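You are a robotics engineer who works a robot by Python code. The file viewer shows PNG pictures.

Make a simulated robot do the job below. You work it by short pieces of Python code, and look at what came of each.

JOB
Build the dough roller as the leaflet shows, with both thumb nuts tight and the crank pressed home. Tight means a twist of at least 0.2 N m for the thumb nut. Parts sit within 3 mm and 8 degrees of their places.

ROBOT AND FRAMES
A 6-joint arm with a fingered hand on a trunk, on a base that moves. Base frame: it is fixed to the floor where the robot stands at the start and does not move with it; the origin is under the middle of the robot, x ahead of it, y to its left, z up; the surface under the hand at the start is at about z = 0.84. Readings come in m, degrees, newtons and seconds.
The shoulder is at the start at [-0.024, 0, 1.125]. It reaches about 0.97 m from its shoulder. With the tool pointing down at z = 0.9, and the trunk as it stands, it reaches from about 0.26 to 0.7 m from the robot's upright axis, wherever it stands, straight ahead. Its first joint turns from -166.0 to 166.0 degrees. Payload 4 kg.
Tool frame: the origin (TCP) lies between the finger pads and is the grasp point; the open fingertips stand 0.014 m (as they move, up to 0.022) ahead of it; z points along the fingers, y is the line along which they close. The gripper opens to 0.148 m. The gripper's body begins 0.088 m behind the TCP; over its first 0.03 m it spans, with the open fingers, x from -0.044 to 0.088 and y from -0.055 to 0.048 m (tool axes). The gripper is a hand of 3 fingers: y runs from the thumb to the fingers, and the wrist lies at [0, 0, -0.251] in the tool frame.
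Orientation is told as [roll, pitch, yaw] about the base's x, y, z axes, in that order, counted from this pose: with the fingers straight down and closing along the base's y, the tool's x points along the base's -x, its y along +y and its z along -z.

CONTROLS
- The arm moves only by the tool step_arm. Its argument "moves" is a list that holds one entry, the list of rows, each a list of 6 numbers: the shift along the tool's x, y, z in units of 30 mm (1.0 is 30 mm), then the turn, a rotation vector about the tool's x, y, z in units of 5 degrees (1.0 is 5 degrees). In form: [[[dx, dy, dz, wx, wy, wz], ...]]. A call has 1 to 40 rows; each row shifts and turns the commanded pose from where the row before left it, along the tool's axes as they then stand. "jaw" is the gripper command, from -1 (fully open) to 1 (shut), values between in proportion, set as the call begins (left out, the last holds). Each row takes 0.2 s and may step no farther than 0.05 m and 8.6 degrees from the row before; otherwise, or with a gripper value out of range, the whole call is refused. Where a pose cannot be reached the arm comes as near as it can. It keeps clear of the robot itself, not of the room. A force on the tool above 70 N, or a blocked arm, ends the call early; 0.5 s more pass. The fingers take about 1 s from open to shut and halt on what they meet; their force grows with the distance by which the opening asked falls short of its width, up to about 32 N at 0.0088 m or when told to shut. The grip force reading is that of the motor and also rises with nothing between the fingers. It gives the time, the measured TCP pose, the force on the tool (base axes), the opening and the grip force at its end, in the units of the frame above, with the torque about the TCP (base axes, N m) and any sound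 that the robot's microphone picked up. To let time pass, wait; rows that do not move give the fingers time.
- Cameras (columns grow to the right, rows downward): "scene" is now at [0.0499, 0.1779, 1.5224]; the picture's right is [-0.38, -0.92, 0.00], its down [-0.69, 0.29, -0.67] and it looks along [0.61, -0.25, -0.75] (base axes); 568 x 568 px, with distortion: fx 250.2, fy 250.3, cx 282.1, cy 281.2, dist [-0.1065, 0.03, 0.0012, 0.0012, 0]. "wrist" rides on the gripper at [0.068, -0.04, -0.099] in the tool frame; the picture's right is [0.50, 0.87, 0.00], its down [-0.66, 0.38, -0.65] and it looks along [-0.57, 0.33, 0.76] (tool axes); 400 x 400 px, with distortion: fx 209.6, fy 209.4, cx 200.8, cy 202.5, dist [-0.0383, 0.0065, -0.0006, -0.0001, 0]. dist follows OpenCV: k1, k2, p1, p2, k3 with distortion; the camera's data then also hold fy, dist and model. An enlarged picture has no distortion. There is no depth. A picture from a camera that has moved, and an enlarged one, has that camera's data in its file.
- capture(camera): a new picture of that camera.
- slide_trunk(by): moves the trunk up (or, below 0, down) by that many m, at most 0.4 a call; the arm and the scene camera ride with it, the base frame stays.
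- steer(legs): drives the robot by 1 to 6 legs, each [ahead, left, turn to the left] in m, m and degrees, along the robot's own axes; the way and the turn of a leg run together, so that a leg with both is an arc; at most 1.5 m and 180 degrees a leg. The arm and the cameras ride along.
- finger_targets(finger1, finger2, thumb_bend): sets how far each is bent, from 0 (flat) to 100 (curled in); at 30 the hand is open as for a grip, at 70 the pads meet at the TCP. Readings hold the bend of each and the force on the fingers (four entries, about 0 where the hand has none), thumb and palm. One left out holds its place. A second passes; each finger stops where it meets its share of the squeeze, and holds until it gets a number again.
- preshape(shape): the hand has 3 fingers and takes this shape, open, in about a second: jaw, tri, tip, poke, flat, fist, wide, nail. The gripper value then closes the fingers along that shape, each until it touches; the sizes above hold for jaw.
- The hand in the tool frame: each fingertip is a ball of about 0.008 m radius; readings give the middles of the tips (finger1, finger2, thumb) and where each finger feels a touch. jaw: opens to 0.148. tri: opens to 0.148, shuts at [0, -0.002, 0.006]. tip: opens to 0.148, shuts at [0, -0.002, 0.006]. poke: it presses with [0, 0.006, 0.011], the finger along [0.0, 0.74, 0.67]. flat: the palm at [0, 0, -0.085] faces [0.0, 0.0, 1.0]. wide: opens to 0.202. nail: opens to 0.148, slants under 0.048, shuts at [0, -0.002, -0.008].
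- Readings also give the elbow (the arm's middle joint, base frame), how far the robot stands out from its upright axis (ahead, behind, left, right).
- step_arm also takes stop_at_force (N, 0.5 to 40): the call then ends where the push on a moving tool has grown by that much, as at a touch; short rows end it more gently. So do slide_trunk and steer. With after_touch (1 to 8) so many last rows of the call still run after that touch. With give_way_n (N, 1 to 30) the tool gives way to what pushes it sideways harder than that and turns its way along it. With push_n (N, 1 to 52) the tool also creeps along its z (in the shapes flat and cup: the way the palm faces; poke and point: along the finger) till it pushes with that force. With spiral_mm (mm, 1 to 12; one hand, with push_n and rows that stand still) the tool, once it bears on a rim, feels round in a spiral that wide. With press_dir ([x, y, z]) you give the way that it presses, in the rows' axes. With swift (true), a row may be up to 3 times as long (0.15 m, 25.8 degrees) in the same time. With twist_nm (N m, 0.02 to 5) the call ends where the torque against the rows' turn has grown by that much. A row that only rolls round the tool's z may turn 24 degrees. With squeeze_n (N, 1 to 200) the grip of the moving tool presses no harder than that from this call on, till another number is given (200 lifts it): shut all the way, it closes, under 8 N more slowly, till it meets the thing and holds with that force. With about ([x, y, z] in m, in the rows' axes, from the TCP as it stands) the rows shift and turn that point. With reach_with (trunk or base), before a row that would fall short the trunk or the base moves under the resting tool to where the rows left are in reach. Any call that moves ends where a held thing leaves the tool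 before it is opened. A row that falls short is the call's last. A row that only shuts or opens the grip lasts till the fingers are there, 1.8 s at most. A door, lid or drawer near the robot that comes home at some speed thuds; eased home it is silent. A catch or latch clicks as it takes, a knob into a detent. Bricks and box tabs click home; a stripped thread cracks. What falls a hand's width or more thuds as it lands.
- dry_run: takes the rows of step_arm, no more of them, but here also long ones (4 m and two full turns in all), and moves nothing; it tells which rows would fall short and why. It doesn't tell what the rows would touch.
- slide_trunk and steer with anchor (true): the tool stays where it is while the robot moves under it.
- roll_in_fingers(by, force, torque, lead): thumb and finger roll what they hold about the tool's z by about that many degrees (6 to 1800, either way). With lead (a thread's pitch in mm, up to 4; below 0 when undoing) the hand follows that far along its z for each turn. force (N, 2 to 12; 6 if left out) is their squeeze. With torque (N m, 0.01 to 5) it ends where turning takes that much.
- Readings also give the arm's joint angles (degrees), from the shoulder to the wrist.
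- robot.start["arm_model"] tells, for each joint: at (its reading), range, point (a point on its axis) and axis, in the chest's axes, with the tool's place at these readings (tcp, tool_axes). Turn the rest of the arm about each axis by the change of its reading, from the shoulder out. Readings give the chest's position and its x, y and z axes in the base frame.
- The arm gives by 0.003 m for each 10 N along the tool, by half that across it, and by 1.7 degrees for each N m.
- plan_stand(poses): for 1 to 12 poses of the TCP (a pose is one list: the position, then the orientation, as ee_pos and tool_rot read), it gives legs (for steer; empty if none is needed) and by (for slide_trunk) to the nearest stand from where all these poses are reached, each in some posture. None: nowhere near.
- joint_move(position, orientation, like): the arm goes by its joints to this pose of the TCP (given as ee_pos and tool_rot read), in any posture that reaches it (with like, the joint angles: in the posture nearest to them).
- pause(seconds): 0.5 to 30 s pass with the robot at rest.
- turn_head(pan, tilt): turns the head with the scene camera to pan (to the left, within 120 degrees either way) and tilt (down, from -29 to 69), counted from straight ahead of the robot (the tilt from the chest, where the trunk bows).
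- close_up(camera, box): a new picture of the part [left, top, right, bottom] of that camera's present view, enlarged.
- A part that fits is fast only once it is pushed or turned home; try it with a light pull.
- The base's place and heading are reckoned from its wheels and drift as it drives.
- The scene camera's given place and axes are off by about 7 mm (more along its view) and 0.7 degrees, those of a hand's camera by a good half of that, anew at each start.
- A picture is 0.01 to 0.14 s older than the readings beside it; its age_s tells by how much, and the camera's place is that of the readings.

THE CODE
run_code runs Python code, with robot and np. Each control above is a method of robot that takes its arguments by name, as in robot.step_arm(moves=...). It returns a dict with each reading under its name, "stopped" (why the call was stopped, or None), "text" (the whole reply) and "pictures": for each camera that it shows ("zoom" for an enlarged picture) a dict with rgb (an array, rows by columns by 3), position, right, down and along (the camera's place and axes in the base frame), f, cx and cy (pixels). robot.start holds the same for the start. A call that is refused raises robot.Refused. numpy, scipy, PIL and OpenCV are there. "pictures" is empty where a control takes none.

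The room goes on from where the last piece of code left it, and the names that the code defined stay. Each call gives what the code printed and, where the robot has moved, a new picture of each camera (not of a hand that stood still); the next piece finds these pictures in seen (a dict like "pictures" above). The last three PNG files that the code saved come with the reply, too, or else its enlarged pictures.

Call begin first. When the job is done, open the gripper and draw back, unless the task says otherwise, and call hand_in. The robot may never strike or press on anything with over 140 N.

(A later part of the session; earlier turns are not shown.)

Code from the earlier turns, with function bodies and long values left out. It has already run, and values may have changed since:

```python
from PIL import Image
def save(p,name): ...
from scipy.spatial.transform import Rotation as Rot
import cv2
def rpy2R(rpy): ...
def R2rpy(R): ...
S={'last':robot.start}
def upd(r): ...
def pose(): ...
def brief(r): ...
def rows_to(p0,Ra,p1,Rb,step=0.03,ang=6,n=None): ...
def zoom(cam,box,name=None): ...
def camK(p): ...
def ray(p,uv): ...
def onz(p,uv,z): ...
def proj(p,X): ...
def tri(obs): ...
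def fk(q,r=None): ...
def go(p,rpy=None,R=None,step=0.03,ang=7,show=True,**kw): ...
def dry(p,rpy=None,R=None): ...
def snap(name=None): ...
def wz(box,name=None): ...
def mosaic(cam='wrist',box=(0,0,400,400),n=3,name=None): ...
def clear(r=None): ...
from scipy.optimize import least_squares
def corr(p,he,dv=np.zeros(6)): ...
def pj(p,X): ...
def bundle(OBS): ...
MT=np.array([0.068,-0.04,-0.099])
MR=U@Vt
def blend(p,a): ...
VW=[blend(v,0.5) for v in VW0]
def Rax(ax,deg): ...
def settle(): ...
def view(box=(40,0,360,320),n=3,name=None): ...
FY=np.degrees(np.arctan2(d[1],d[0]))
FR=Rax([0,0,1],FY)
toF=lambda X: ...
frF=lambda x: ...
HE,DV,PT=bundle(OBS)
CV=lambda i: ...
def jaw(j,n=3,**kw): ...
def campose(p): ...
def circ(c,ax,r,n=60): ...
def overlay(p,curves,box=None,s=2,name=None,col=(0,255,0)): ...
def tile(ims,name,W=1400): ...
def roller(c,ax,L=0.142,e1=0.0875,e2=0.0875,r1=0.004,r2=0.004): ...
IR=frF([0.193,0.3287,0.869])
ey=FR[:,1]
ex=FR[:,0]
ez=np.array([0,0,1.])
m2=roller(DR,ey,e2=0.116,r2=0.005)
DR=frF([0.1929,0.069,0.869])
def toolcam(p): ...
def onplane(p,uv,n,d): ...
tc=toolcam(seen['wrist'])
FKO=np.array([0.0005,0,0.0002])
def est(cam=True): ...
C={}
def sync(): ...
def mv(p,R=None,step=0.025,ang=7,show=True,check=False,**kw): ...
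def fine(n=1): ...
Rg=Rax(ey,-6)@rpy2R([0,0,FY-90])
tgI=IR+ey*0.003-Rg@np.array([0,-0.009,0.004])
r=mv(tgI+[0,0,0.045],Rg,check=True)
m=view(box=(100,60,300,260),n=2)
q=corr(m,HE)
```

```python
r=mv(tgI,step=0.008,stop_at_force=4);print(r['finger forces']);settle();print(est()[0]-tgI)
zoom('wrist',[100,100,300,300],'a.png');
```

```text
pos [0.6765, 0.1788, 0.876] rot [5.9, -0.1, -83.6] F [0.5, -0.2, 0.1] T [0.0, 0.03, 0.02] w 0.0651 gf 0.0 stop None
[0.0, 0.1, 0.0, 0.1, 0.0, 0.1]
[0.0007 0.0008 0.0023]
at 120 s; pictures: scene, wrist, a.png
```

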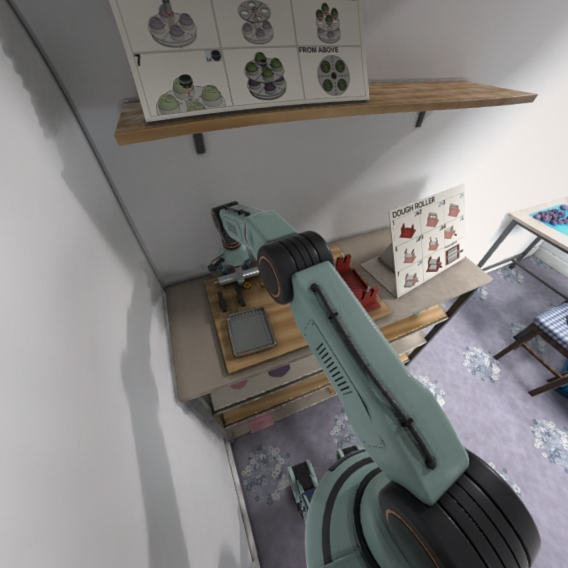

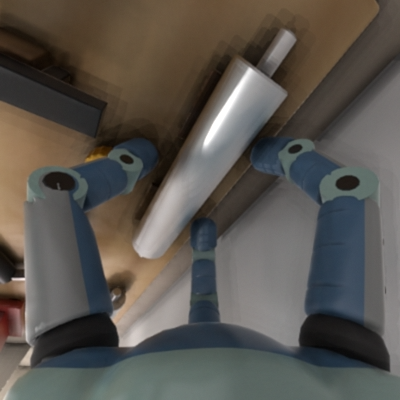

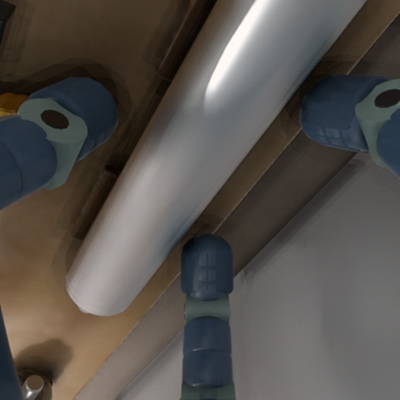

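```python
sync();r=mv(tgI,Rg,step=0.002,stop_at_force=3);settle();print(est()[0]-tgI)
r=jaw(1,n=8,squeeze_n=20);print(r['text'])
zoom('wrist',[100,100,300,300],'a.png');
```

```text
pos [0.676, 0.1778, 0.8737] rot [5.9, -0.1, -83.6] F [-0.7, -0.5, 0.7] T [-0.01, 0.03, 0.0] w 0.0651 gf 0.0 stop None
[ 0.0002 -0.0005 -0.0007]
clock: 124.0
ee_pos: [0.6762, 0.1778, 0.8733]
tool_rot: [5.9, -0.1, -83.6]
force: [1.7, 0.2, -0.7]
mean force: [1.1, 0.15, 0.06]
ft_torque: [-0.02, 0.0, 0.0]
gripper_width: 0.024
gripper_force: 20.1
shape: jaw
bend: [70.0, 70.0, 57.0]
finger forces: [0.0, 20.2, 0.0, 0.0, 18.2, 0.0]
fingertips: [[0.0059, 0.0059, 0.005], [-0.0053, 0.0058, 0.0065], [-0.0002, -0.0321, 0.0058]]
touch: [-, [-0.0021, 0.003, 0.0052], [0.0003, -0.028, 0.0047]]
joint angles: [-14.6, 62.2, 0.0, 43.2, -3.1, 61.4, 9.2]
elbow: [0.3279, 0.0896, 1.2191]
joints allow a turn about the tool's z of: [160.0, -180.0]
trunk travel left (down, up): [-0.275, 0.042]
robot x, y, heading: [0.0006, -0.0027, 0.2]
stands out: [0.717, 0.278, 0.352, 0.26]
chest position: [-0.0541, 0.0001, 1.1296]
chest axes: [[0.9912, 0.0, -0.1324], [0.0, 1.0, 0.0], [0.1324, 0.0, 0.9912]]
head pan, tilt: [-15.0, 48.0]
at 124 s; pictures: scene, wrist, a.png
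```

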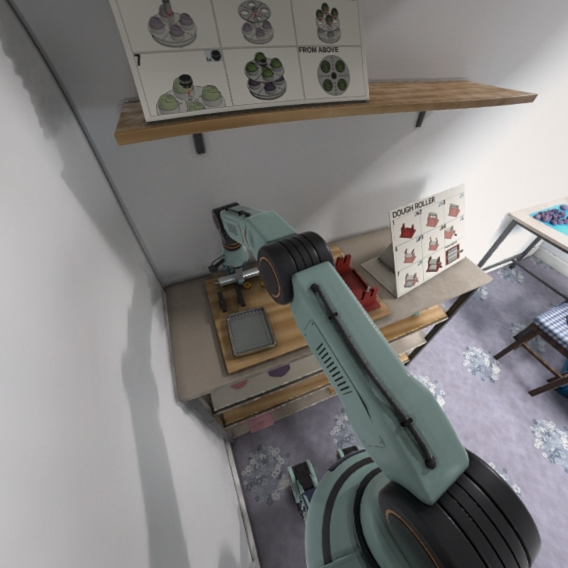

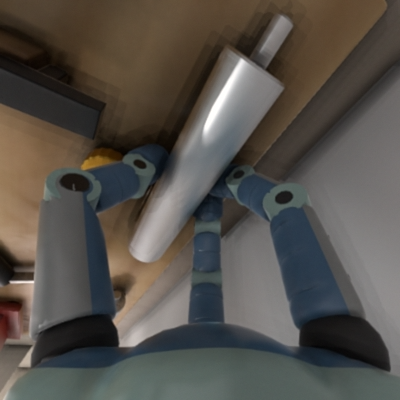

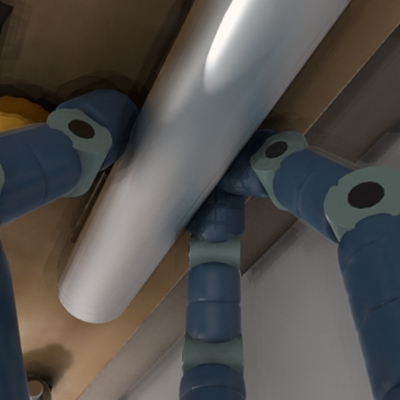

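```python
r=jaw(0.13,n=6);brief(r);print(r['fingertips'])
m=view(box=(100,0,320,280),n=2)
q=corr(m,HE);overlay(q,roller(IR,ey,L=0.14),box=[0,0,m['rgb'].shape[1],m['rgb'].shape[0]],s=1,name='a.png');
```

```text
pos [0.6757, 0.1777, 0.874] rot [5.7, 0.0, -83.5] F [0.9, 0.4, 1.8] T [0.0, 0.11, -0.01] w 0.0765 gf 0.1 stop None
[[0.0352, 0.0196, 0.0063], [-0.0347, 0.02, 0.0062], [0.0005, -0.0528, 0.0046]]
view 14 [0.6755 0.1776 0.8738] [5.8, 0.0, -83.5]
at 131 s; pictures: scene, wrist, a.png
```

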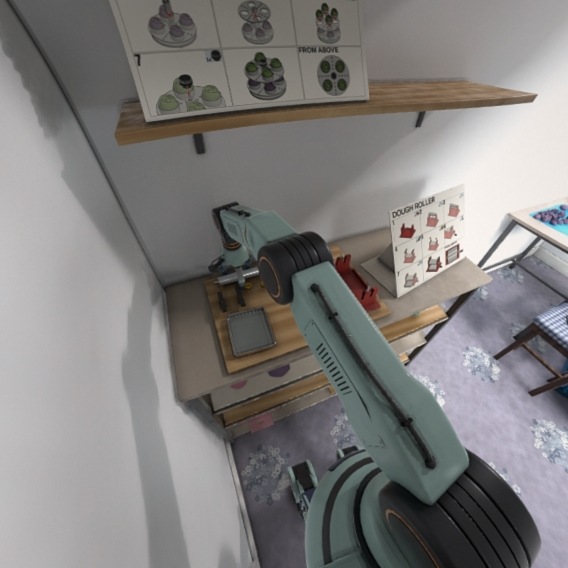

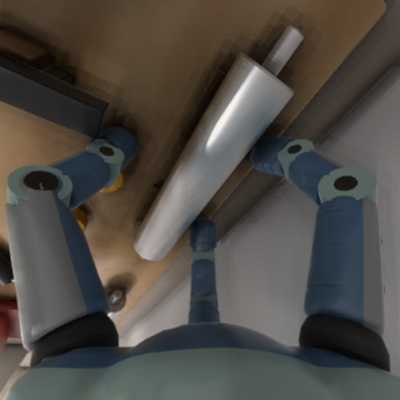

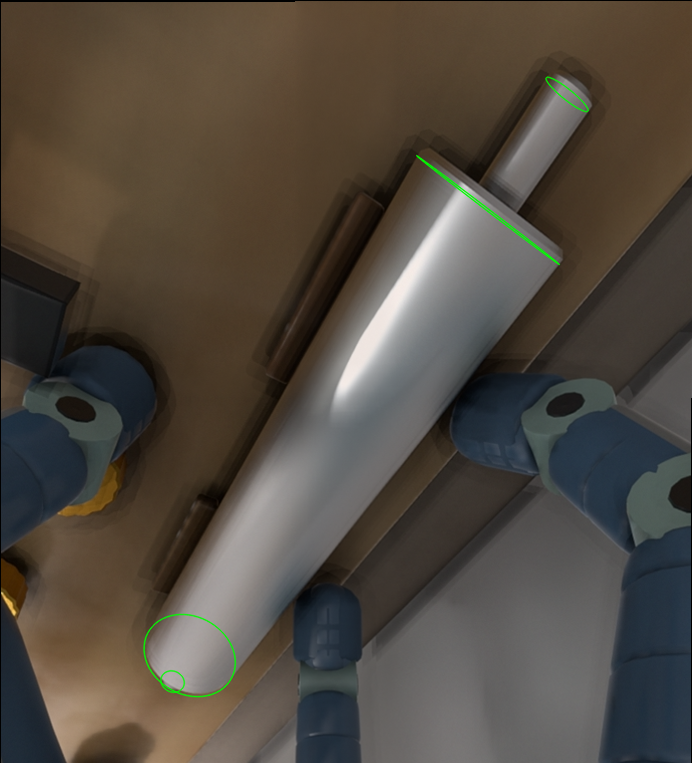

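```python
def ft(**kw):
    r=upd(robot.finger_targets(**kw));print('bend',r['bend'],'tips',r['fingertips'],'ff',r['finger forces'],'F',r['force'],'gf',r['gripper_force'],'touch',r.get('touch'));return r
ft(finger1=52,finger2=52,thumb_bend=56)
IR=IR+ey*0.001
tgI=IR-Rg@np.array([0,-0.003,0.004])
sync();r=mv(tgI,Rg,step=0.002,stop_at_force=3);settle();print(est()[0]-tgI,S['last']['finger forces'])
ft(thumb_bend=70)
r=upd(robot.pause(seconds=1));print(r['text'])
zoom('wrist',[100,100,300,300],'a.png');
```

```text
bend [52.0, 52.0, 57.0] tips [[0.0367, 0.0198, 0.0061], [-0.0364, 0.0194, 0.0058], [-0.0003, -0.0295, 0.0045]] ff [0.0, 0.0, 0.0, 0.0, 1.0, 0.0] F [-0.5, 0.2, -0.6] gf 0.7 touch [None, None, [0.0004, -0.0221, 0.0049]]
pos [0.6704, 0.1754, 0.8736] rot [6.0, 0.0, -83.0] F [-0.2, 0.2, 0.0] T [0.01, 0.0, 0.02] w 0.0454 gf 0.0 stop None
[0.0001 0.0001 0.001 ] [0.0, 0.0, 0.0, 0.1, 0.1, 0.0]
bend [51.0, 51.0, 70.0] tips [[0.0363, 0.025, 0.0052], [-0.0343, 0.0256, 0.0061], [0.0, -0.0139, 0.0086]] ff [5.3, 5.1, 0.0, 0.0, 14.5, 0.0] F [-5.2, -0.3, 3.8] gf 12.3 touch [[0.0364, 0.0182, 0.0056], [-0.0356, 0.0195, 0.0056], [0.0001, -0.0095, 0.0081]]
clock: 138.4
ee_pos: [0.6708, 0.1756, 0.874]
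tool_rot: [6.2, 0.1, -82.8]
force: [-0.2, 0.6, 1.6]
mean force: [-2.95, -0.12, 2.87]
ft_torque: [-0.03, -0.03, 0.02]
gripper_width: 0.0373
gripper_force: 20.5
shape: fingers
bend: [51.0, 51.0, 68.0]
finger forces: [10.6, 10.2, 0.0, 0.0, 21.1, 0.0]
fingertips: [[0.0363, 0.0231, 0.0074], [-0.0354, 0.0253, 0.0069], [0.0004, -0.0137, 0.0068]]
touch: [[0.0355, 0.0179, 0.0066], [-0.0355, 0.0198, 0.0059], [-0.0007, -0.0098, 0.0056]]
joint angles: [-14.5, 60.0, 0.0, 47.4, -3.0, 59.2, 8.6]
elbow: [0.3227, 0.086, 1.235]
trunk travel left (down, up): [-0.275, 0.042]
robot x, y, heading: [0.0007, -0.0027, 0.2]
stands out: [0.72, 0.278, 0.351, 0.26]
chest position: [-0.0535, -0.0004, 1.1296]
chest axes: [[0.9912, 0.0, -0.132], [0.0, 1.0, 0.0], [0.132, 0.0, 0.9912]]
head pan, tilt: [-15.0, 48.0]
at 138 s; pictures: scene, wrist, a.png
```

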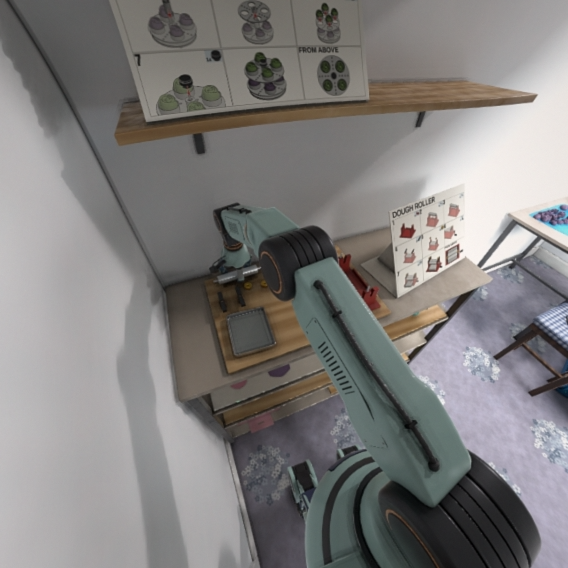

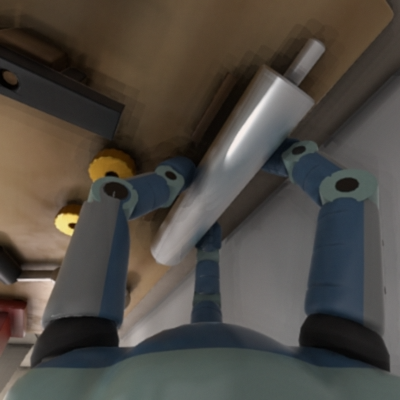

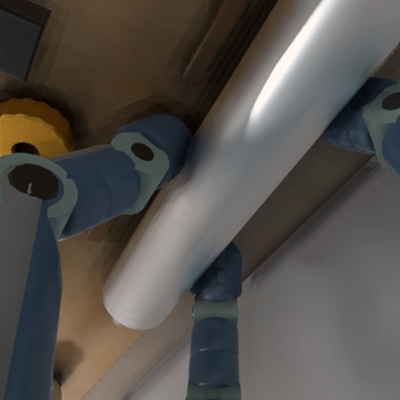

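```python
sync();r=mv(C['p']+[-0.002,0,0.03],step=0.006);r=upd(robot.pause(seconds=1.5));print(r['text'])
m=view(box=(120,0,360,290),n=3,name='a.png')
```

```text
pos [0.6687, 0.175, 0.903] rot [5.9, 0.0, -83.0] F [-0.4, 0.2, -3.0] T [0.03, 0.0, 0.02] w 0.0373 gf 20.8 stop None
clock: 141.4
ee_pos: [0.6688, 0.1749, 0.9028]
tool_rot: [5.9, 0.0, -83.0]
force: [0.6, 0.0, -3.5]
mean force: [-0.2, -0.25, -2.96]
ft_torque: [0.03, 0.02, -0.02]
gripper_width: 0.0373
gripper_force: 20.7
shape: fingers
bend: [51.0, 51.0, 68.0]
finger forces: [10.6, 10.0, 0.0, 0.0, 21.0, 0.1]
fingertips: [[0.0363, 0.0231, 0.0074], [-0.0354, 0.0253, 0.0069], [0.0002, -0.0147, 0.0069]]
touch: [[0.0363, 0.0181, 0.0062], [-0.0351, 0.0203, 0.0065], [-0.0004, -0.0104, 0.0055]]
joint angles: [-14.7, 57.6, 0.0, 47.4, -3.0, 61.7, 8.7]
elbow: [0.3214, 0.0835, 1.2471]
trunk travel left (down, up): [-0.275, 0.042]
robot x, y, heading: [0.0007, -0.0027, 0.2]
stands out: [0.719, 0.278, 0.352, 0.26]
chest position: [-0.0531, -0.0003, 1.1296]
chest axes: [[0.9912, 0.0, -0.1325], [0.0, 1.0, -0.0001], [0.1325, 0.0001, 0.9912]]
head pan, tilt: [-15.0, 48.0]
view 15 [0.6688 0.1749 0.9028] [5.9, 0.0, -83.0]
at 142 s; pictures: scene, wrist, a.png
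```

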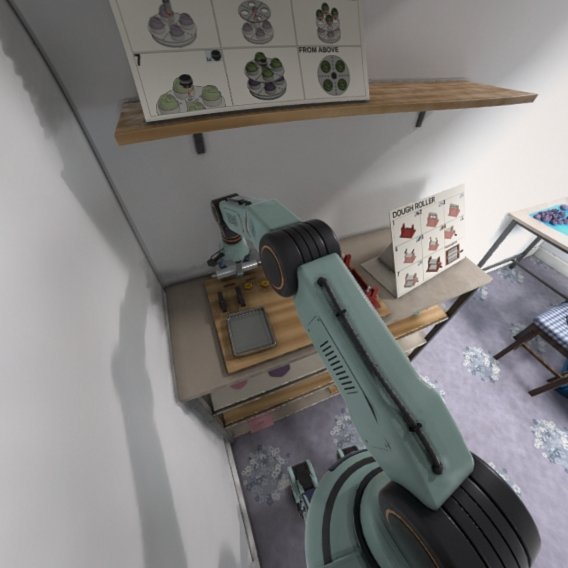

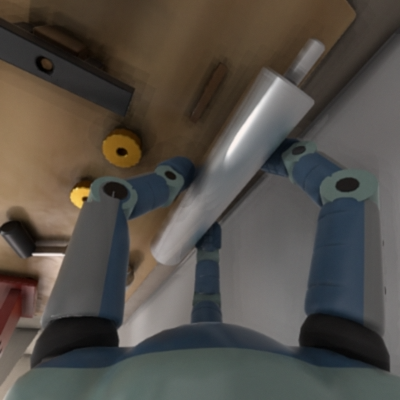

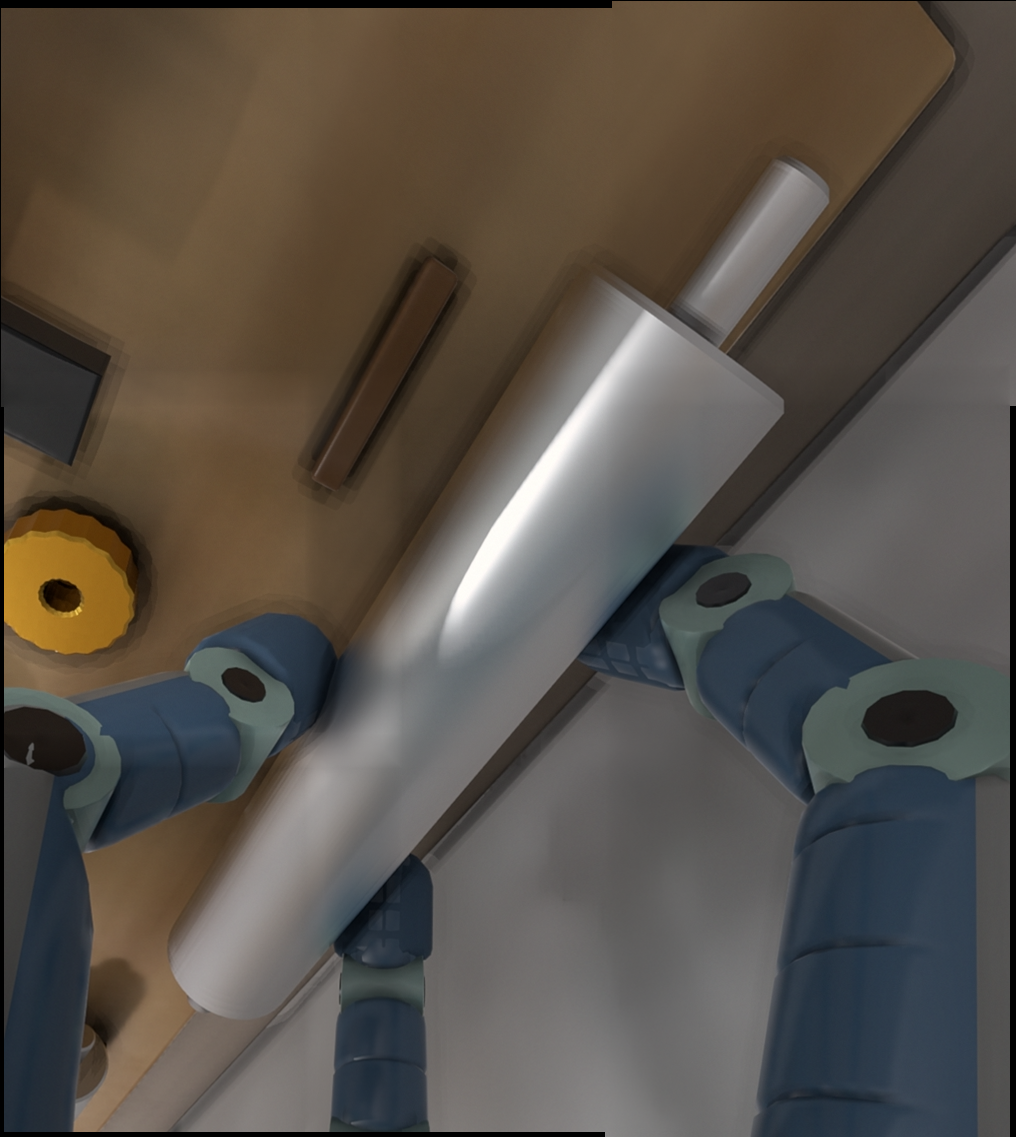

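```python
from scipy.ndimage import map_coordinates,gaussian_filter
def snapline(p,a,b,n=8,w=7):
    im=gaussian_filter(p['rgb'].astype(float),(1,1,0));a=np.array(a,float);b=np.array(b,float)
    t=(b-a)/np.linalg.norm(b-a);nn=np.array([-t[1],t[0]]);out=[]
    s=np.arange(-w,w+0.01,0.25)
    for k in np.linspace(0,1,n):
        c=a+k*(b-a);prof=0
        for dt in (-3,-1.5,0,1.5,3):
            P=c+dt*t+s[:,None]*nn
            prof=prof+np.stack([map_coordinates(im[...,j],[P[:,1],P[:,0]],order=1) for j in range(3)],1)
        g=np.linalg.norm(np.gradient(prof,axis=0),axis=1);out.append(c+s[np.argmax(g)]*nn)
    return out
def fit_roller(tc,sil,ends,x0,L=0.141):
    # sil: [(uv,radius)], ends: [(uv,axial offset,radius)]
    def un(x):
        a=np.array([1,x[3],x[4]]);return x[:3],a/np.linalg.norm(a)
    def f(x):
        c,a=un(x);res=[]
        for uv,rad in sil:
            o,v=ray(tc,uv);n=np.cross(v,a);n/=np.linalg.norm(n);dist=np.linalg.norm(np.cross(c-o,a))/np.linalg.norm(np.cross(v,a))
            res.append((abs(n@(c-o))-rad)/dist*tc['f'])
        for uv,e,rad in ends:
            U=pj(tc,circ(c+a*e,a,rad,400));res.append(np.min(np.linalg.norm(U-uv,axis=1)))
        return np.array(res)
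    s=least_squares(f,x0,loss='soft_l1',x_scale=0.001);print('res',s.fun.round(1));return un(s.x)
m=VW[15];tc=toolcam(m)
sil=[(u,0.015) for u in snapline(m,(580,290),(360,622))+snapline(m,(240,815),(182,912),4)+snapline(m,(775,422),(685,532),4)+snapline(m,(570,668),(430,837),5)]
sil+=[(u,0.004) for u in snapline(m,(770,168),(690,283),4)+snapline(m,(822,212),(735,332),4)]
ends=[((170,950),-0.07,0.015),((185,995),-0.07,0.015),((230,1018),-0.07,0.015),((591,274),0.07,0.015),((783,412),0.07,0.015),((776,161),0.087,0.004),((828,201),0.087,0.004)]
hc,ha=fit_roller(tc,sil,ends,[0,0.0045,0.004,0,0]);print(hc,ha)
overlay(tc,roller(hc,ha,L=0.14),box=[0,0,1016,1137],s=1,name='a.png');
```

```text
res [-12.5 -12.6   0.4   0.7   0.8   0.9   0.7   0.8  -0.   -6.5  -7.1   0.1  -0.5  -0.4  -0.5  -0.5  -0.2  -0.2  -0.2   0.    0.   -1.6  -7.   -7.7  -8.1  -0.5
  -0.6  -0.6  -0.5   3.5   1.6   0.5   2.5   1.4   1.2   1.1]
[0.0001 0.004  0.004 ] [ 0.9998 -0.0179  0.0089]
at 142 s; pictures: a.png
```

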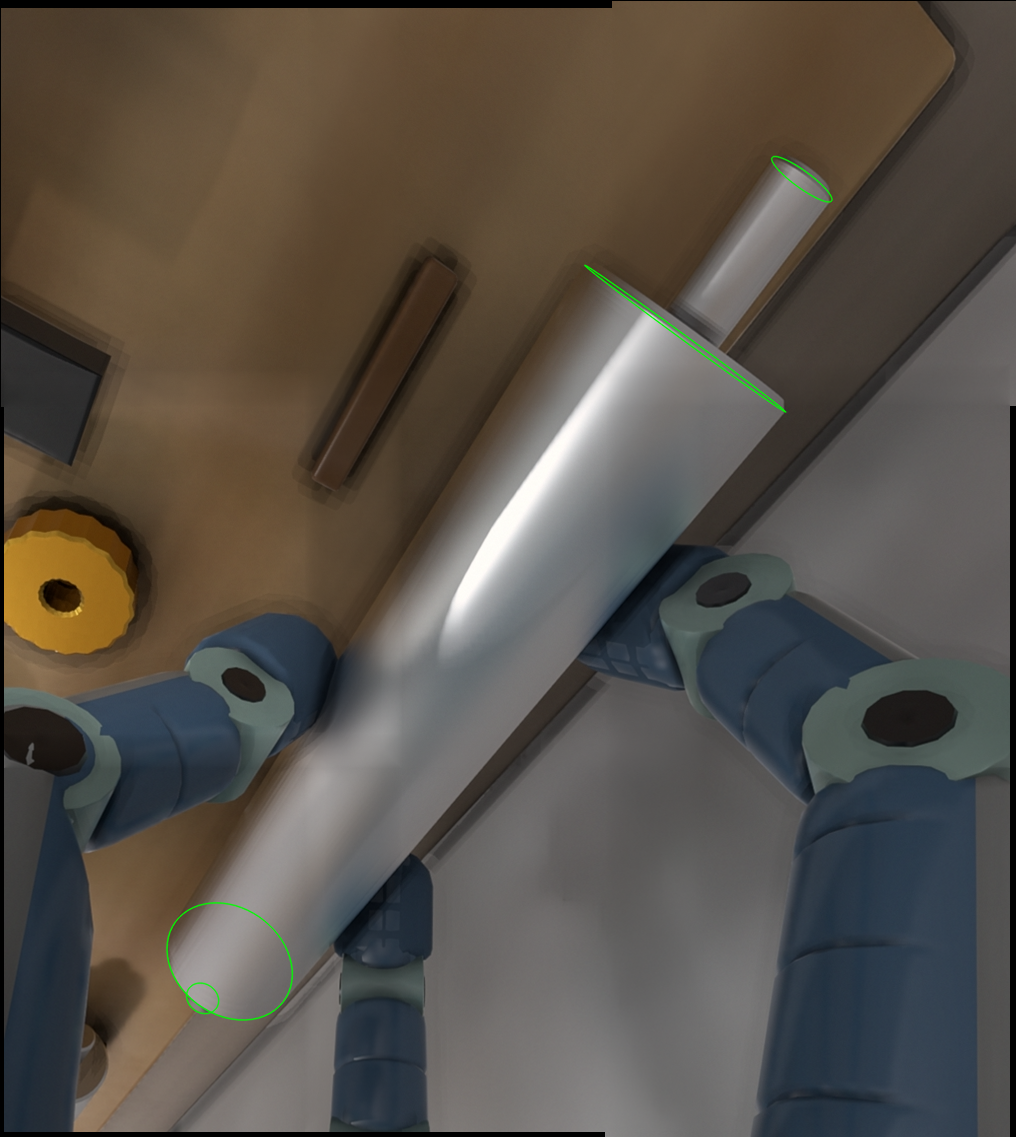

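```python
def align(a,b):
    a=np.array(a,float)/np.linalg.norm(a);b=np.array(b,float)/np.linalg.norm(b);v=np.cross(a,b);s=np.linalg.norm(v)
    return np.eye(3) if s<1e-9 else Rot.from_rotvec(v/s*np.arctan2(s,a@b)).as_matrix()
hc=np.array([0.0003,0.004,0.004]);ha=np.array([1,-0.02,0.008])
Rp=rpy2R([0,0,FY])@align(ha,[1,0,0])
r=mv([0.60,0.14,0.99],rpy2R([0,0,FY-80]),step=0.02,check=True)
r=mv([0.52,0.0,1.005],Rp,step=0.02,ang=6,check=True)
r=mv(frF([0,-0.016,1.0])-Rp@hc,Rp,step=0.02,check=True)
r=mv(frF([0,-0.016,0.967])-Rp@hc,Rp,step=0.008,stop_at_force=4);fine();print(S['last']['touch'])
def framemodel():
    cs=[]
    for s in(-1,1):
        for x in(0.0723,0.0838):
            pr=[(-0.04,0.945),(-0.0225,0.945),(-0.0203,0.943),(-0.0203,0.917),(-0.0117,0.917),(-0.0117,0.943),(-0.0095,0.945),(0.0085,0.945),(0.0107,0.943),(0.0107,0.917),(0.0213,0.917),(0.0213,0.943),(0.0235,0.945),(0.04,0.945)]
            cs.append(np.array([frF([s*x,y,z]) for y,z in pr]))
        cs.append(circ(frF([s*0.078,0,0.967]),ez,0.003))
    cs.append(np.array([frF([x,y,0.865]) for x,y in[(-.0995,-.064),(.0995,-.064),(.0995,.064),(-.0995,.064),(-.0995,-.064)]]))
    return cs
def ov(m,curves,name='a.png',s=1,tcur=None):
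    q=corr(m,HE)
    if tcur is not None:
        tc=toolcam(m);Rt=np.stack([q['right'],q['down'],q['along']],1)@np.stack([tc['right'],tc['down'],tc['along']],1).T
        curves=list(curves)+[(c-tc['position'])@Rt.T+q['position'] for c in tcur]
    return overlay(q,curves,box=[0,0,m['rgb'].shape[1],m['rgb'].shape[0]],s=s,name=name)
m=view(box=(100,0,360,300),n=3);ov(m,framemodel(),tcur=roller(hc,ha/np.linalg.norm(ha),L=0.14));
```

```text
pos [0.5988, 0.1398, 0.9887] rot [0.2, 0.1, -73.6] F [1.3, -0.8, -2.5] T [-0.01, 0.02, 0.02] w 0.0368 gf 20.5 stop None
pos [0.5178, 0.0012, 1.0025] rot [0.0, 0.2, 5.4] F [0.5, -0.4, -3.2] T [-0.01, 0.0, 0.0] w 0.0369 gf 20.5 stop None
pos [0.5155, -0.1946, 1.0022] rot [0.1, 0.3, 5.2] F [1.0, 0.3, -3.7] T [-0.01, 0.02, -0.01] w 0.0366 gf 20.7 stop None
pos [0.514, -0.195, 0.9704] rot [0.0, 0.3, 5.2] F [-0.1, 0.6, -3.0] T [-0.07, -0.01, 0.01] w 0.0365 gf 20.4 stop None
err [-2.6 -0.2 -1.3] [ 0.03 -0.19 -0.23]
[[0.0349, 0.0174, 0.0058], [-0.0337, 0.0182, 0.0054], [-0.0003, -0.01, 0.0058]]
view 16 [ 0.5175 -0.1935  0.9708] [0.0, 0.3, 5.2]
at 153 s; pictures: scene, wrist, a.png
```

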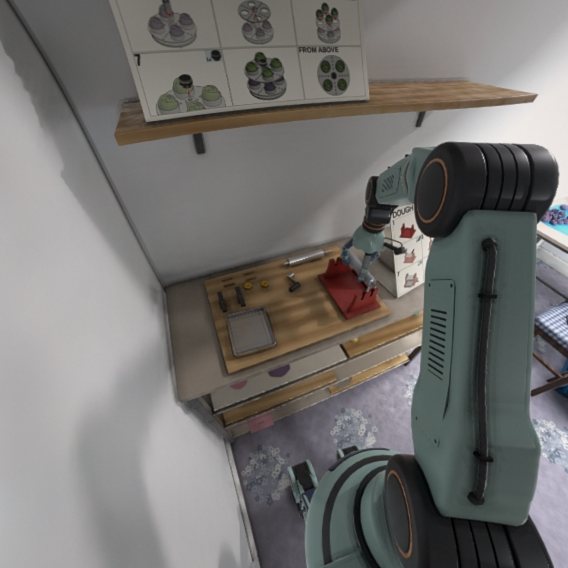

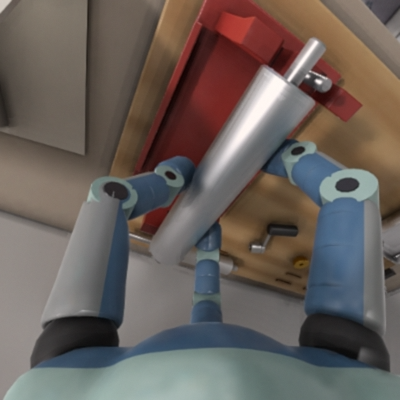

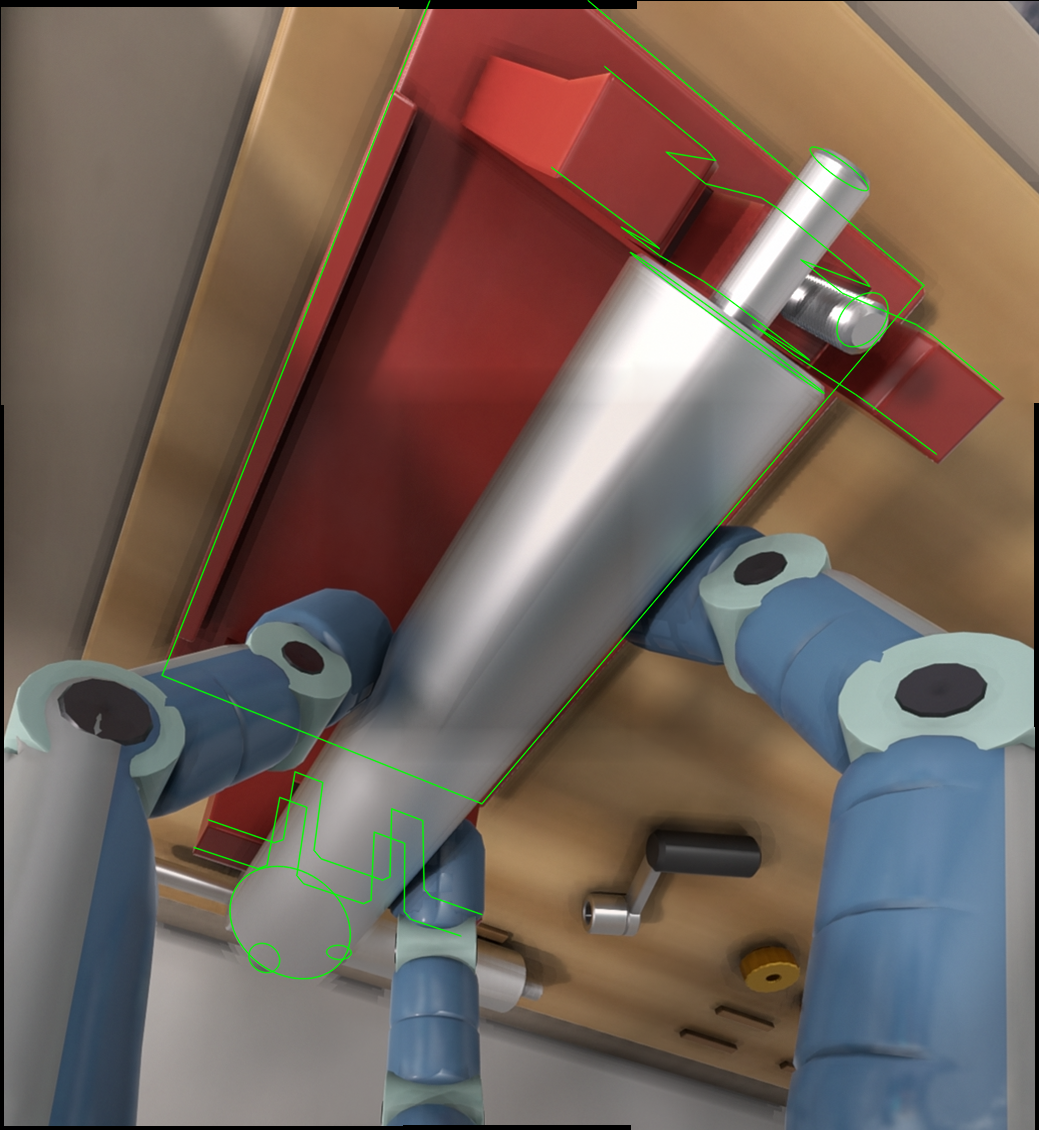

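```python
FP={}
for a,s in(('N',-1),('F',1)):
    for b,x in(('i',0.0724),('o',0.0838)):
        for c,y in(('B',-0.0398),('F',0.04)): FP[a+b+c]=frF([s*x,y,0.9452])
    FP['s'+a]=frF([s*0.078,0,0.967]);FP['b'+a+'f']=frF([s*0.0994,0.0643,0.865]);FP['b'+a+'b']=frF([s*0.0994,-0.064,0.865])
def tool_from(q,m):
    tc=toolcam(m);Rt=np.stack([q['right'],q['down'],q['along']],1)@np.stack([tc['right'],tc['down'],tc['along']],1).T
    return q['position']-Rt@tc['position'],Rt
def reloc(m,picks,pts=None,sp=0.001,sr=0.002):
    pts=pts or FP
    X=np.array([pts[n] for n in picks]);U=np.array(list(picks.values()),float)
    f=lambda dv:np.concatenate([((pj(corr(m,HE,dv),X)-U)/1.5).ravel(),dv[:3]/sp,dv[3:]/sr])
    s=least_squares(f,np.zeros(6),x_scale=0.001,loss='soft_l1');q=corr(m,HE,s.x)
    print('dv',(s.x[:3]*1000).round(2),np.degrees(s.x[3:]).round(2),'res',(pj(q,X)-U).round(1).tolist())
    return tool_from(q,m)+(q,)
tp,tR,q=reloc(m,dict(NoB=(610,73),NiB=(559,175),NoF=(1003,398),NiF=(938,463),sN=(866,328),FoB=(194,853)))
c=tp+tR@hc;a=tR@ha
print(toF(c)*1000,toF(c+0.078*a)*1000,toF(c-0.078*a)*1000, C['p']-tp)
```

```text
dv [-0.37 -0.69 -0.94] [0.   0.04 0.12] res [[-0.0, 1.6], [-2.4, -0.7], [0.0, -0.1], [2.1, -2.1], [0.2, 0.6], [0.1, -0.9]]
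[ -0.0319 -15.7808 966.3727] [-78.0493 -15.5865 966.1256] [ 77.9856 -15.9752 966.6197] [ 0.0001 -0.0002  0.0006]
at 153 s; pictures: none, as the robot has not moved
```

```python
r=mv(C['p']+[0,0,-0.030],step=0.003,stop_at_force=4);print(r['touch'],toF(est()[0]+Rp@hc)*1000)
if not r['stopped']:
    r=mv(C['p']+[0,0,-0.019],step=0.0015,stop_at_force=3);print(r['touch'],toF(est()[0]+Rp@hc)*1000)
r=upd(robot.pause(seconds=1));print(r['mean force'],r['ft_torque'])
zoom('wrist',[200,0,380,180],'a.png');zoom('scene',[310,235,400,325],'b.png');
```

```text
pos [0.5172, -0.1947, 0.9416] rot [0.0, 0.3, 5.2] F [0.8, 0.0, -2.4] T [0.03, -0.02, 0.04] w 0.0365 gf 20.9 stop None
[[0.0342, 0.0166, 0.006], [-0.0339, 0.019, 0.006], [0.0, -0.0098, 0.0058]] [  0.4628 -16.4036 937.8028]
pos [0.5159, -0.1946, 0.9263] rot [0.1, 0.5, 5.3] F [-0.2, -0.3, -1.8] T [-0.01, -0.1, -0.01] w 0.0366 gf 21.4 stop stopped in row 12: the force on the tool changed by as much as was asked; the commanded pose now lies on the row's line, as far along as the tool got
[[0.0352, 0.0182, 0.0046], [-0.0337, 0.0188, 0.0058], [0.0006, -0.0105, 0.0059]] [ -1.3977 -15.8701 922.6816]
[-0.13, -0.15, -2.24] [0.0, -0.07, 0.01]
at 159 s; pictures: scene, wrist, a.png, b.png
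```

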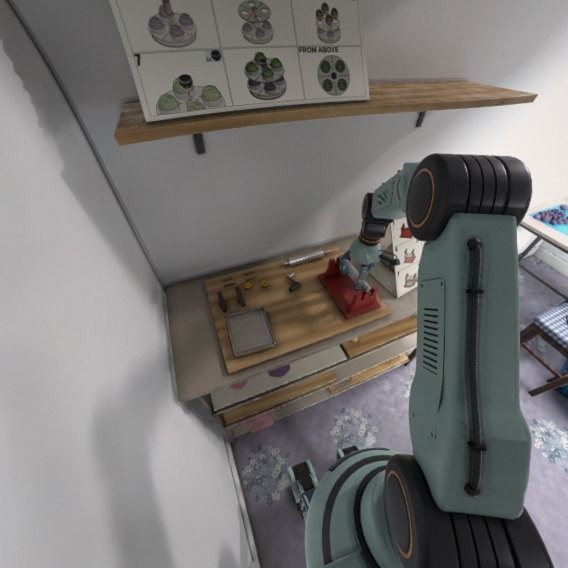

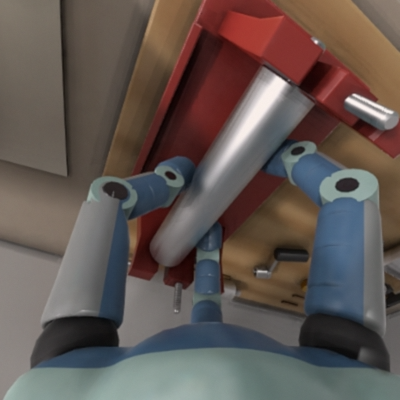

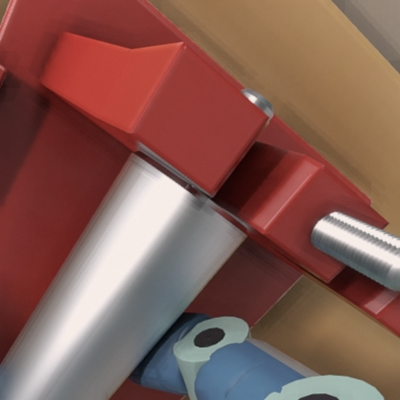

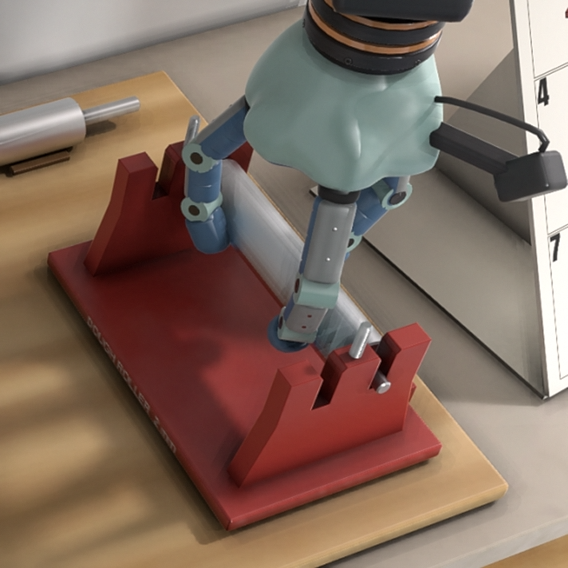

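```python
r=mv(C['p']+ex*0.0008+[0,0,-0.0008],step=0.001)
ft(thumb_bend=55)
ft(finger1=49,finger2=49)
r=mv(C['p']+ey*0.006,step=0.003)
r=mv(C['p']+[0,0,0.075],step=0.008,stop_at_force=4)
zoom('scene',[310,235,400,325],'b.png');
m=view(box=(100,0,360,300),n=3);ov(m,roller(frF([0,-0.016,0.9215]),ex,L=0.14));
```

```text
pos [0.5161, -0.1946, 0.9262] rot [0.0, 0.5, 5.3] F [-0.8, 0.2, -0.8] T [0.01, -0.11, 0.01] w 0.0366 gf 21.4 stop None
bend [53.0, 53.0, 53.0] tips [[0.0358, 0.0185, 0.0054], [-0.0336, 0.0207, 0.0068], [0.0, -0.0394, 0.0055]] ff [6.4, 6.3, 0.0, 0.1, 0.0, 0.0] F [-2.3, 12.0, -2.7] gf 7.1 touch [[0.0359, 0.0129, 0.0048], [-0.0337, 0.0134, 0.005], None]
bend [48.0, 48.0, 54.0] tips [[0.0428, 0.0217, 0.0063], [-0.0422, 0.0225, 0.0054], [0.0006, -0.0377, 0.0069]] ff [3.1, 2.8, 0.0, 0.1, 0.1, 0.0] F [-0.8, 5.6, -0.7] gf 3.0 touch [[0.0428, 0.0148, 0.0054], [-0.0437, 0.017, 0.0043], None]
pos [0.5163, -0.188, 0.9253] rot [0.2, 0.7, 5.3] F [-0.2, 2.0, 0.3] T [0.0, 0.02, 0.0] w 0.0564 gf 1.4 stop None
pos [0.5156, -0.1876, 0.9456] rot [0.2, 0.7, 5.3] F [-0.5, 0.2, 0.4] T [0.01, -0.02, -0.01] w 0.052 gf 0.0 stop stopped in row 4: the held thing left the tool; the commanded pose is now the measured one
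view 17 [ 0.5155 -0.1875  0.9457] [0.2, 0.7, 5.3]
at 165 s; pictures: scene, wrist, b.png, a.png
```

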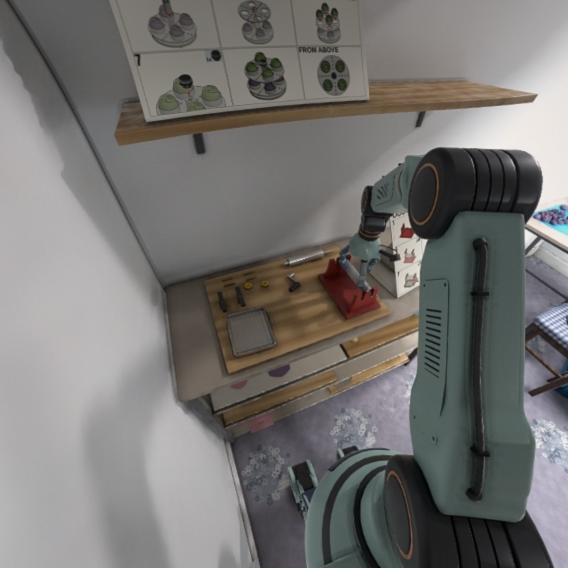

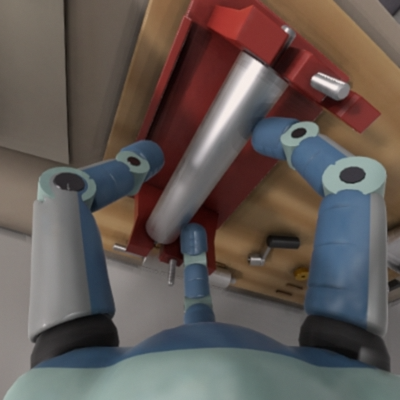

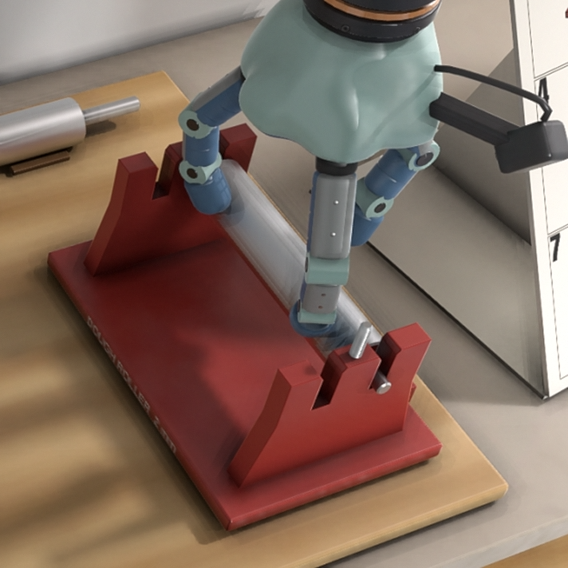

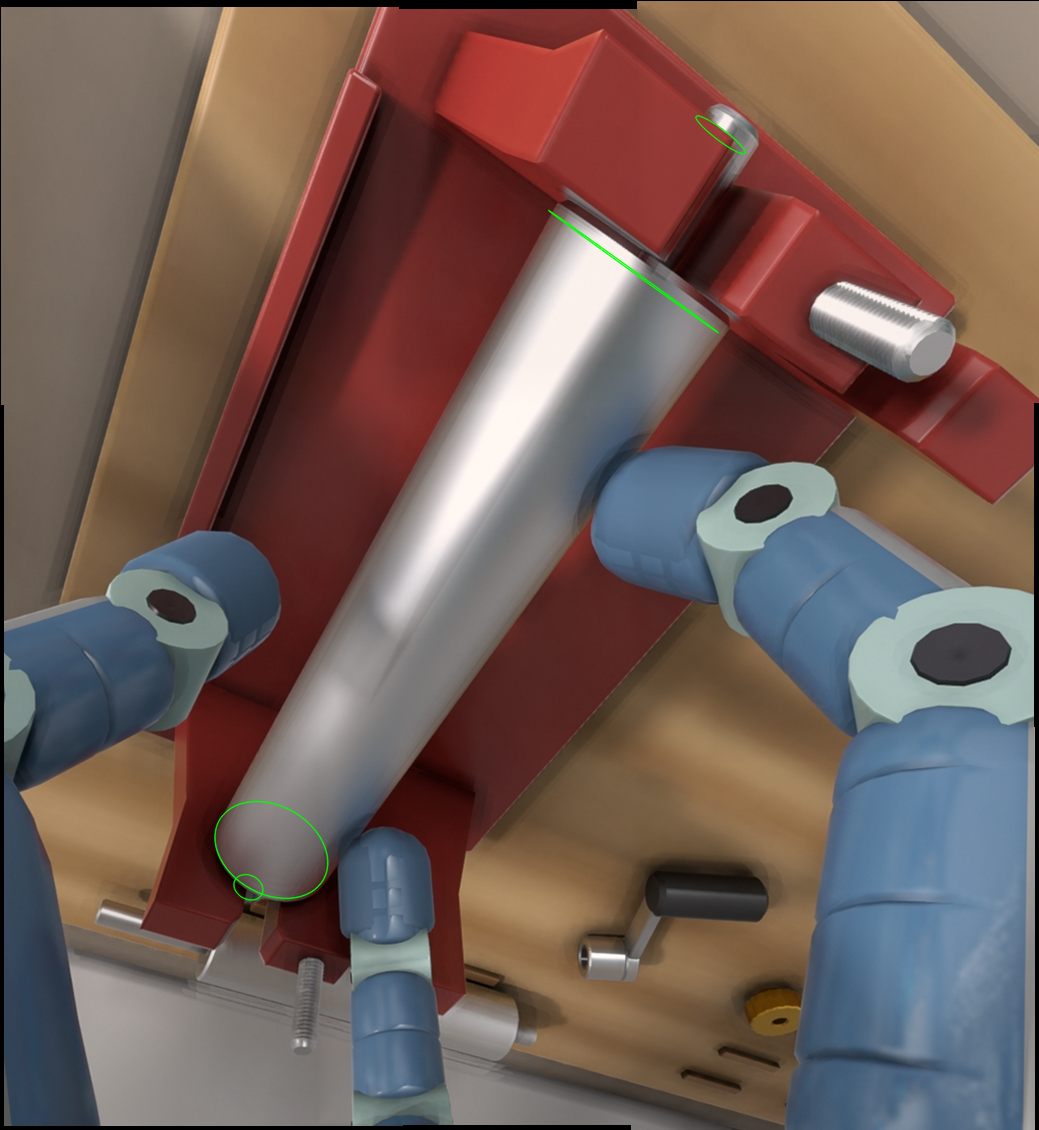

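```python
sync();r=mv(C['p']+[0,0,0.06],step=0.01,stop_at_force=4)
r=mv([0.58,-0.08,1.0],rpy2R([0,0,FY-90]),check=True)
Rg=Rax(ey,-7)@rpy2R([0,0,FY-90])
tgD=DR-ey*0.002-Rg@np.array([0,-0.004,0.005]);print(tgD)
dry(tgD+[0,0,0.04],R=Rg);dry(tgD,R=Rg)
Rp2=Rax(ex,-48)@rpy2R([0,0,FY-180]);print(Rp2)
dry(frF([0,0.016,1.0]),R=Rp2);dry(frF([0,0.016,0.92]),R=Rp2)
ft(finger1=52,finger2=52,thumb_bend=54)
r=mv(tgD+[0,0,0.05],Rg,check=True,step=0.015);fine();print(clear(),S['last']['joint angles'])
m=view(box=(100,0,320,280),n=2);ov(m,roller(DR,ey,L=0.141,e2=0.1155,r1=0.005,r2=0.005));
```

```text
pos [0.5148, -0.1885, 1.0067] rot [0.1, 0.7, 5.3] F [0.6, -0.1, -0.2] T [-0.02, 0.02, -0.01] w 0.0519 gf 0.1 stop None
pos [0.5805, -0.0802, 1.0013] rot [-0.2, 0.2, -83.3] F [-0.3, 1.3, 0.4] T [-0.02, -0.02, 0.02] w 0.0519 gf 0.0 stop None
[ 0.7017 -0.0857  0.8745]
every row is in reach
fingertips at the last pose, as now bent (base frame): [[0.712, -0.041, 0.91], [0.724, -0.128, 0.911], [0.667, -0.09, 0.904]]
every row is in reach
fingertips at the last pose, as now bent (base frame): [[0.712, -0.041, 0.87], [0.724, -0.128, 0.87], [0.667, -0.09, 0.864]]
[[ 0.9932  0.0776  0.0862]
 [ 0.116  -0.6646 -0.7381]
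 [-0.      0.7431 -0.6691]]
every row is in reach
fingertips at the last pose, as now bent (base frame): [[0.558, -0.168, 1.006], [0.471, -0.179, 1.007], [0.511, -0.14, 0.969]]
every row is in reach
fingertips at the last pose, as now bent (base frame): [[0.558, -0.168, 0.926], [0.471, -0.18, 0.927], [0.511, -0.14, 0.889]]
bend [52.0, 52.0, 55.0] tips [[0.0355, 0.0215, 0.0062], [-0.036, 0.0211, 0.0054], [0.0, -0.0363, 0.0059]] ff [0.0, 0.0, 0.0, 0.0, 0.0, 0.0] F [0.3, 0.1, -0.4] gf 0.0 touch None
pos [0.7021, -0.0851, 0.9249] rot [6.8, 0.1, -83.3] F [0.5, -0.1, -0.8] T [-0.03, -0.01, 0.0] w 0.0535 gf 0.1 stop None
err [0.6 0.1 0.4] [0.08 0.16 0.06]
0.104 [7.5, 59.8, 0.0, 39.0, 3.0, 67.0, -15.2]
view 18 [ 0.7024 -0.0874  0.9248] [6.8, 0.1, -83.3]
at 176 s; pictures: scene, wrist, a.png
```

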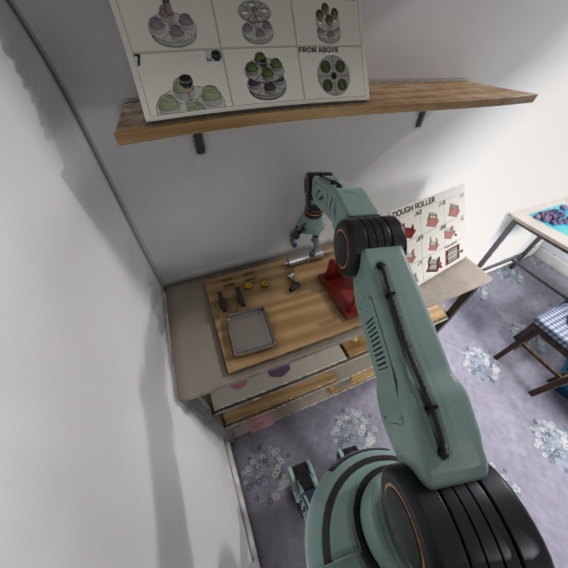

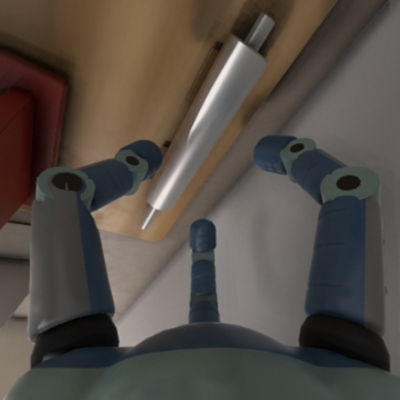

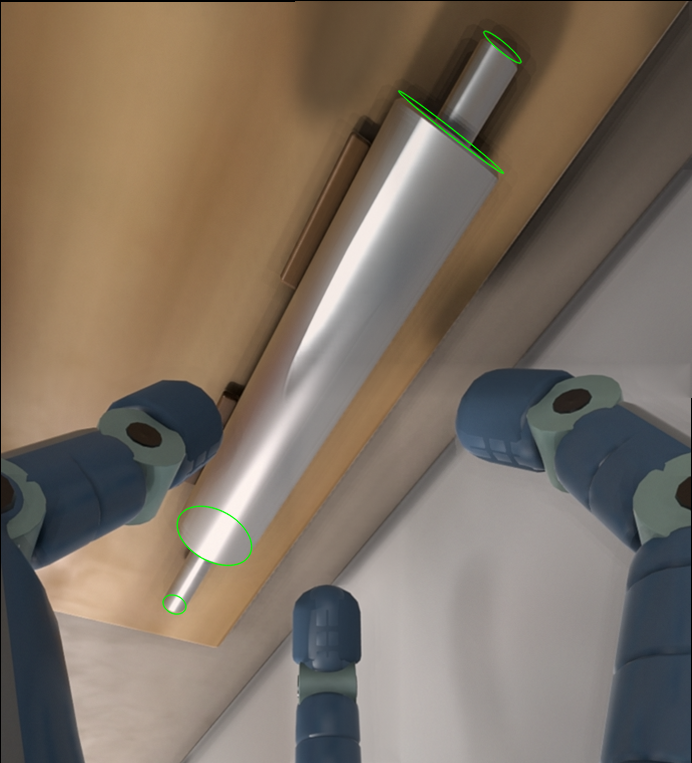

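```python
r=mv(tgD+ex*0.002+[0,0,0.004],step=0.008,stop_at_force=4);settle();sync();print(C['p']-tgD)
r=mv(tgD-ex*0.004,Rg,step=0.002);settle();print(est()[0]-tgD,S['last']['finger forces'])
ft(thumb_bend=70)
r=upd(robot.pause(seconds=1));print(r['mean force'],r['finger forces'],r['touch'])
r=mv(C['p']+[-0.002,0,0.03],step=0.006);r=upd(robot.pause(seconds=1.5));print(r['mean force'],r['finger forces'],r['touch'])
m=view(box=(120,0,360,290),n=3,name='a.png')
```

```text
pos [0.7037, -0.0864, 0.8779] rot [7.4, 0.0, -83.3] F [-0.3, 0.3, 0.4] T [-0.05, 0.01, 0.02] w 0.0535 gf 0.0 stop None
[ 0.0028 -0.0009  0.0037]
pos [0.6972, -0.0856, 0.876] rot [6.9, 0.1, -83.3] F [2.7, -0.9, -0.3] T [0.01, 0.0, -0.01] w 0.0539 gf 0.0 stop None
[-0.0044 -0.0001  0.0003] [0.9, 0.6, 0.1, 0.1, 0.1, 0.0]
bend [51.0, 51.0, 68.0] tips [[0.0358, 0.0214, 0.0069], [-0.0375, 0.0213, 0.0062], [-0.0003, -0.0205, 0.0103]] ff [1.6, 1.0, 0.0, 0.1, 7.2, 0.0] F [-1.1, -0.1, 5.1] gf 5.1 touch [[0.0364, 0.015, 0.0073], [-0.0372, 0.0144, 0.0076], [-0.0001, -0.0219, 0.0179]]
[-1.27, -0.28, 5.22] [1.7, 0.9, 0.1, 0.0, 7.3, 0.0] [[0.0366, 0.0149, 0.0079], [-0.0368, 0.0138, 0.0077], [-0.0003, -0.022, 0.0173]]
pos [0.6967, -0.0865, 0.8988] rot [6.9, 0.1, -83.3] F [-0.2, 0.3, -0.1] T [0.01, 0.01, 0.0] w 0.0294 gf 0.0 stop stopped in row 6: the held thing left the tool; the commanded pose is now the measured one
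Traceback (most recent call last):
  File "code33", line 6, in <module>
    r=mv(C['p']+[-0.002,0,0.03],step=0.006);r=upd(robot.pause(seconds=1.5));print(r['mean force'],r['finger forces'],r['touch'])
                                                                                                                     ~^^^^^^^^^
KeyError: 'touch'
at 185 s; pictures: scene, wrist
```

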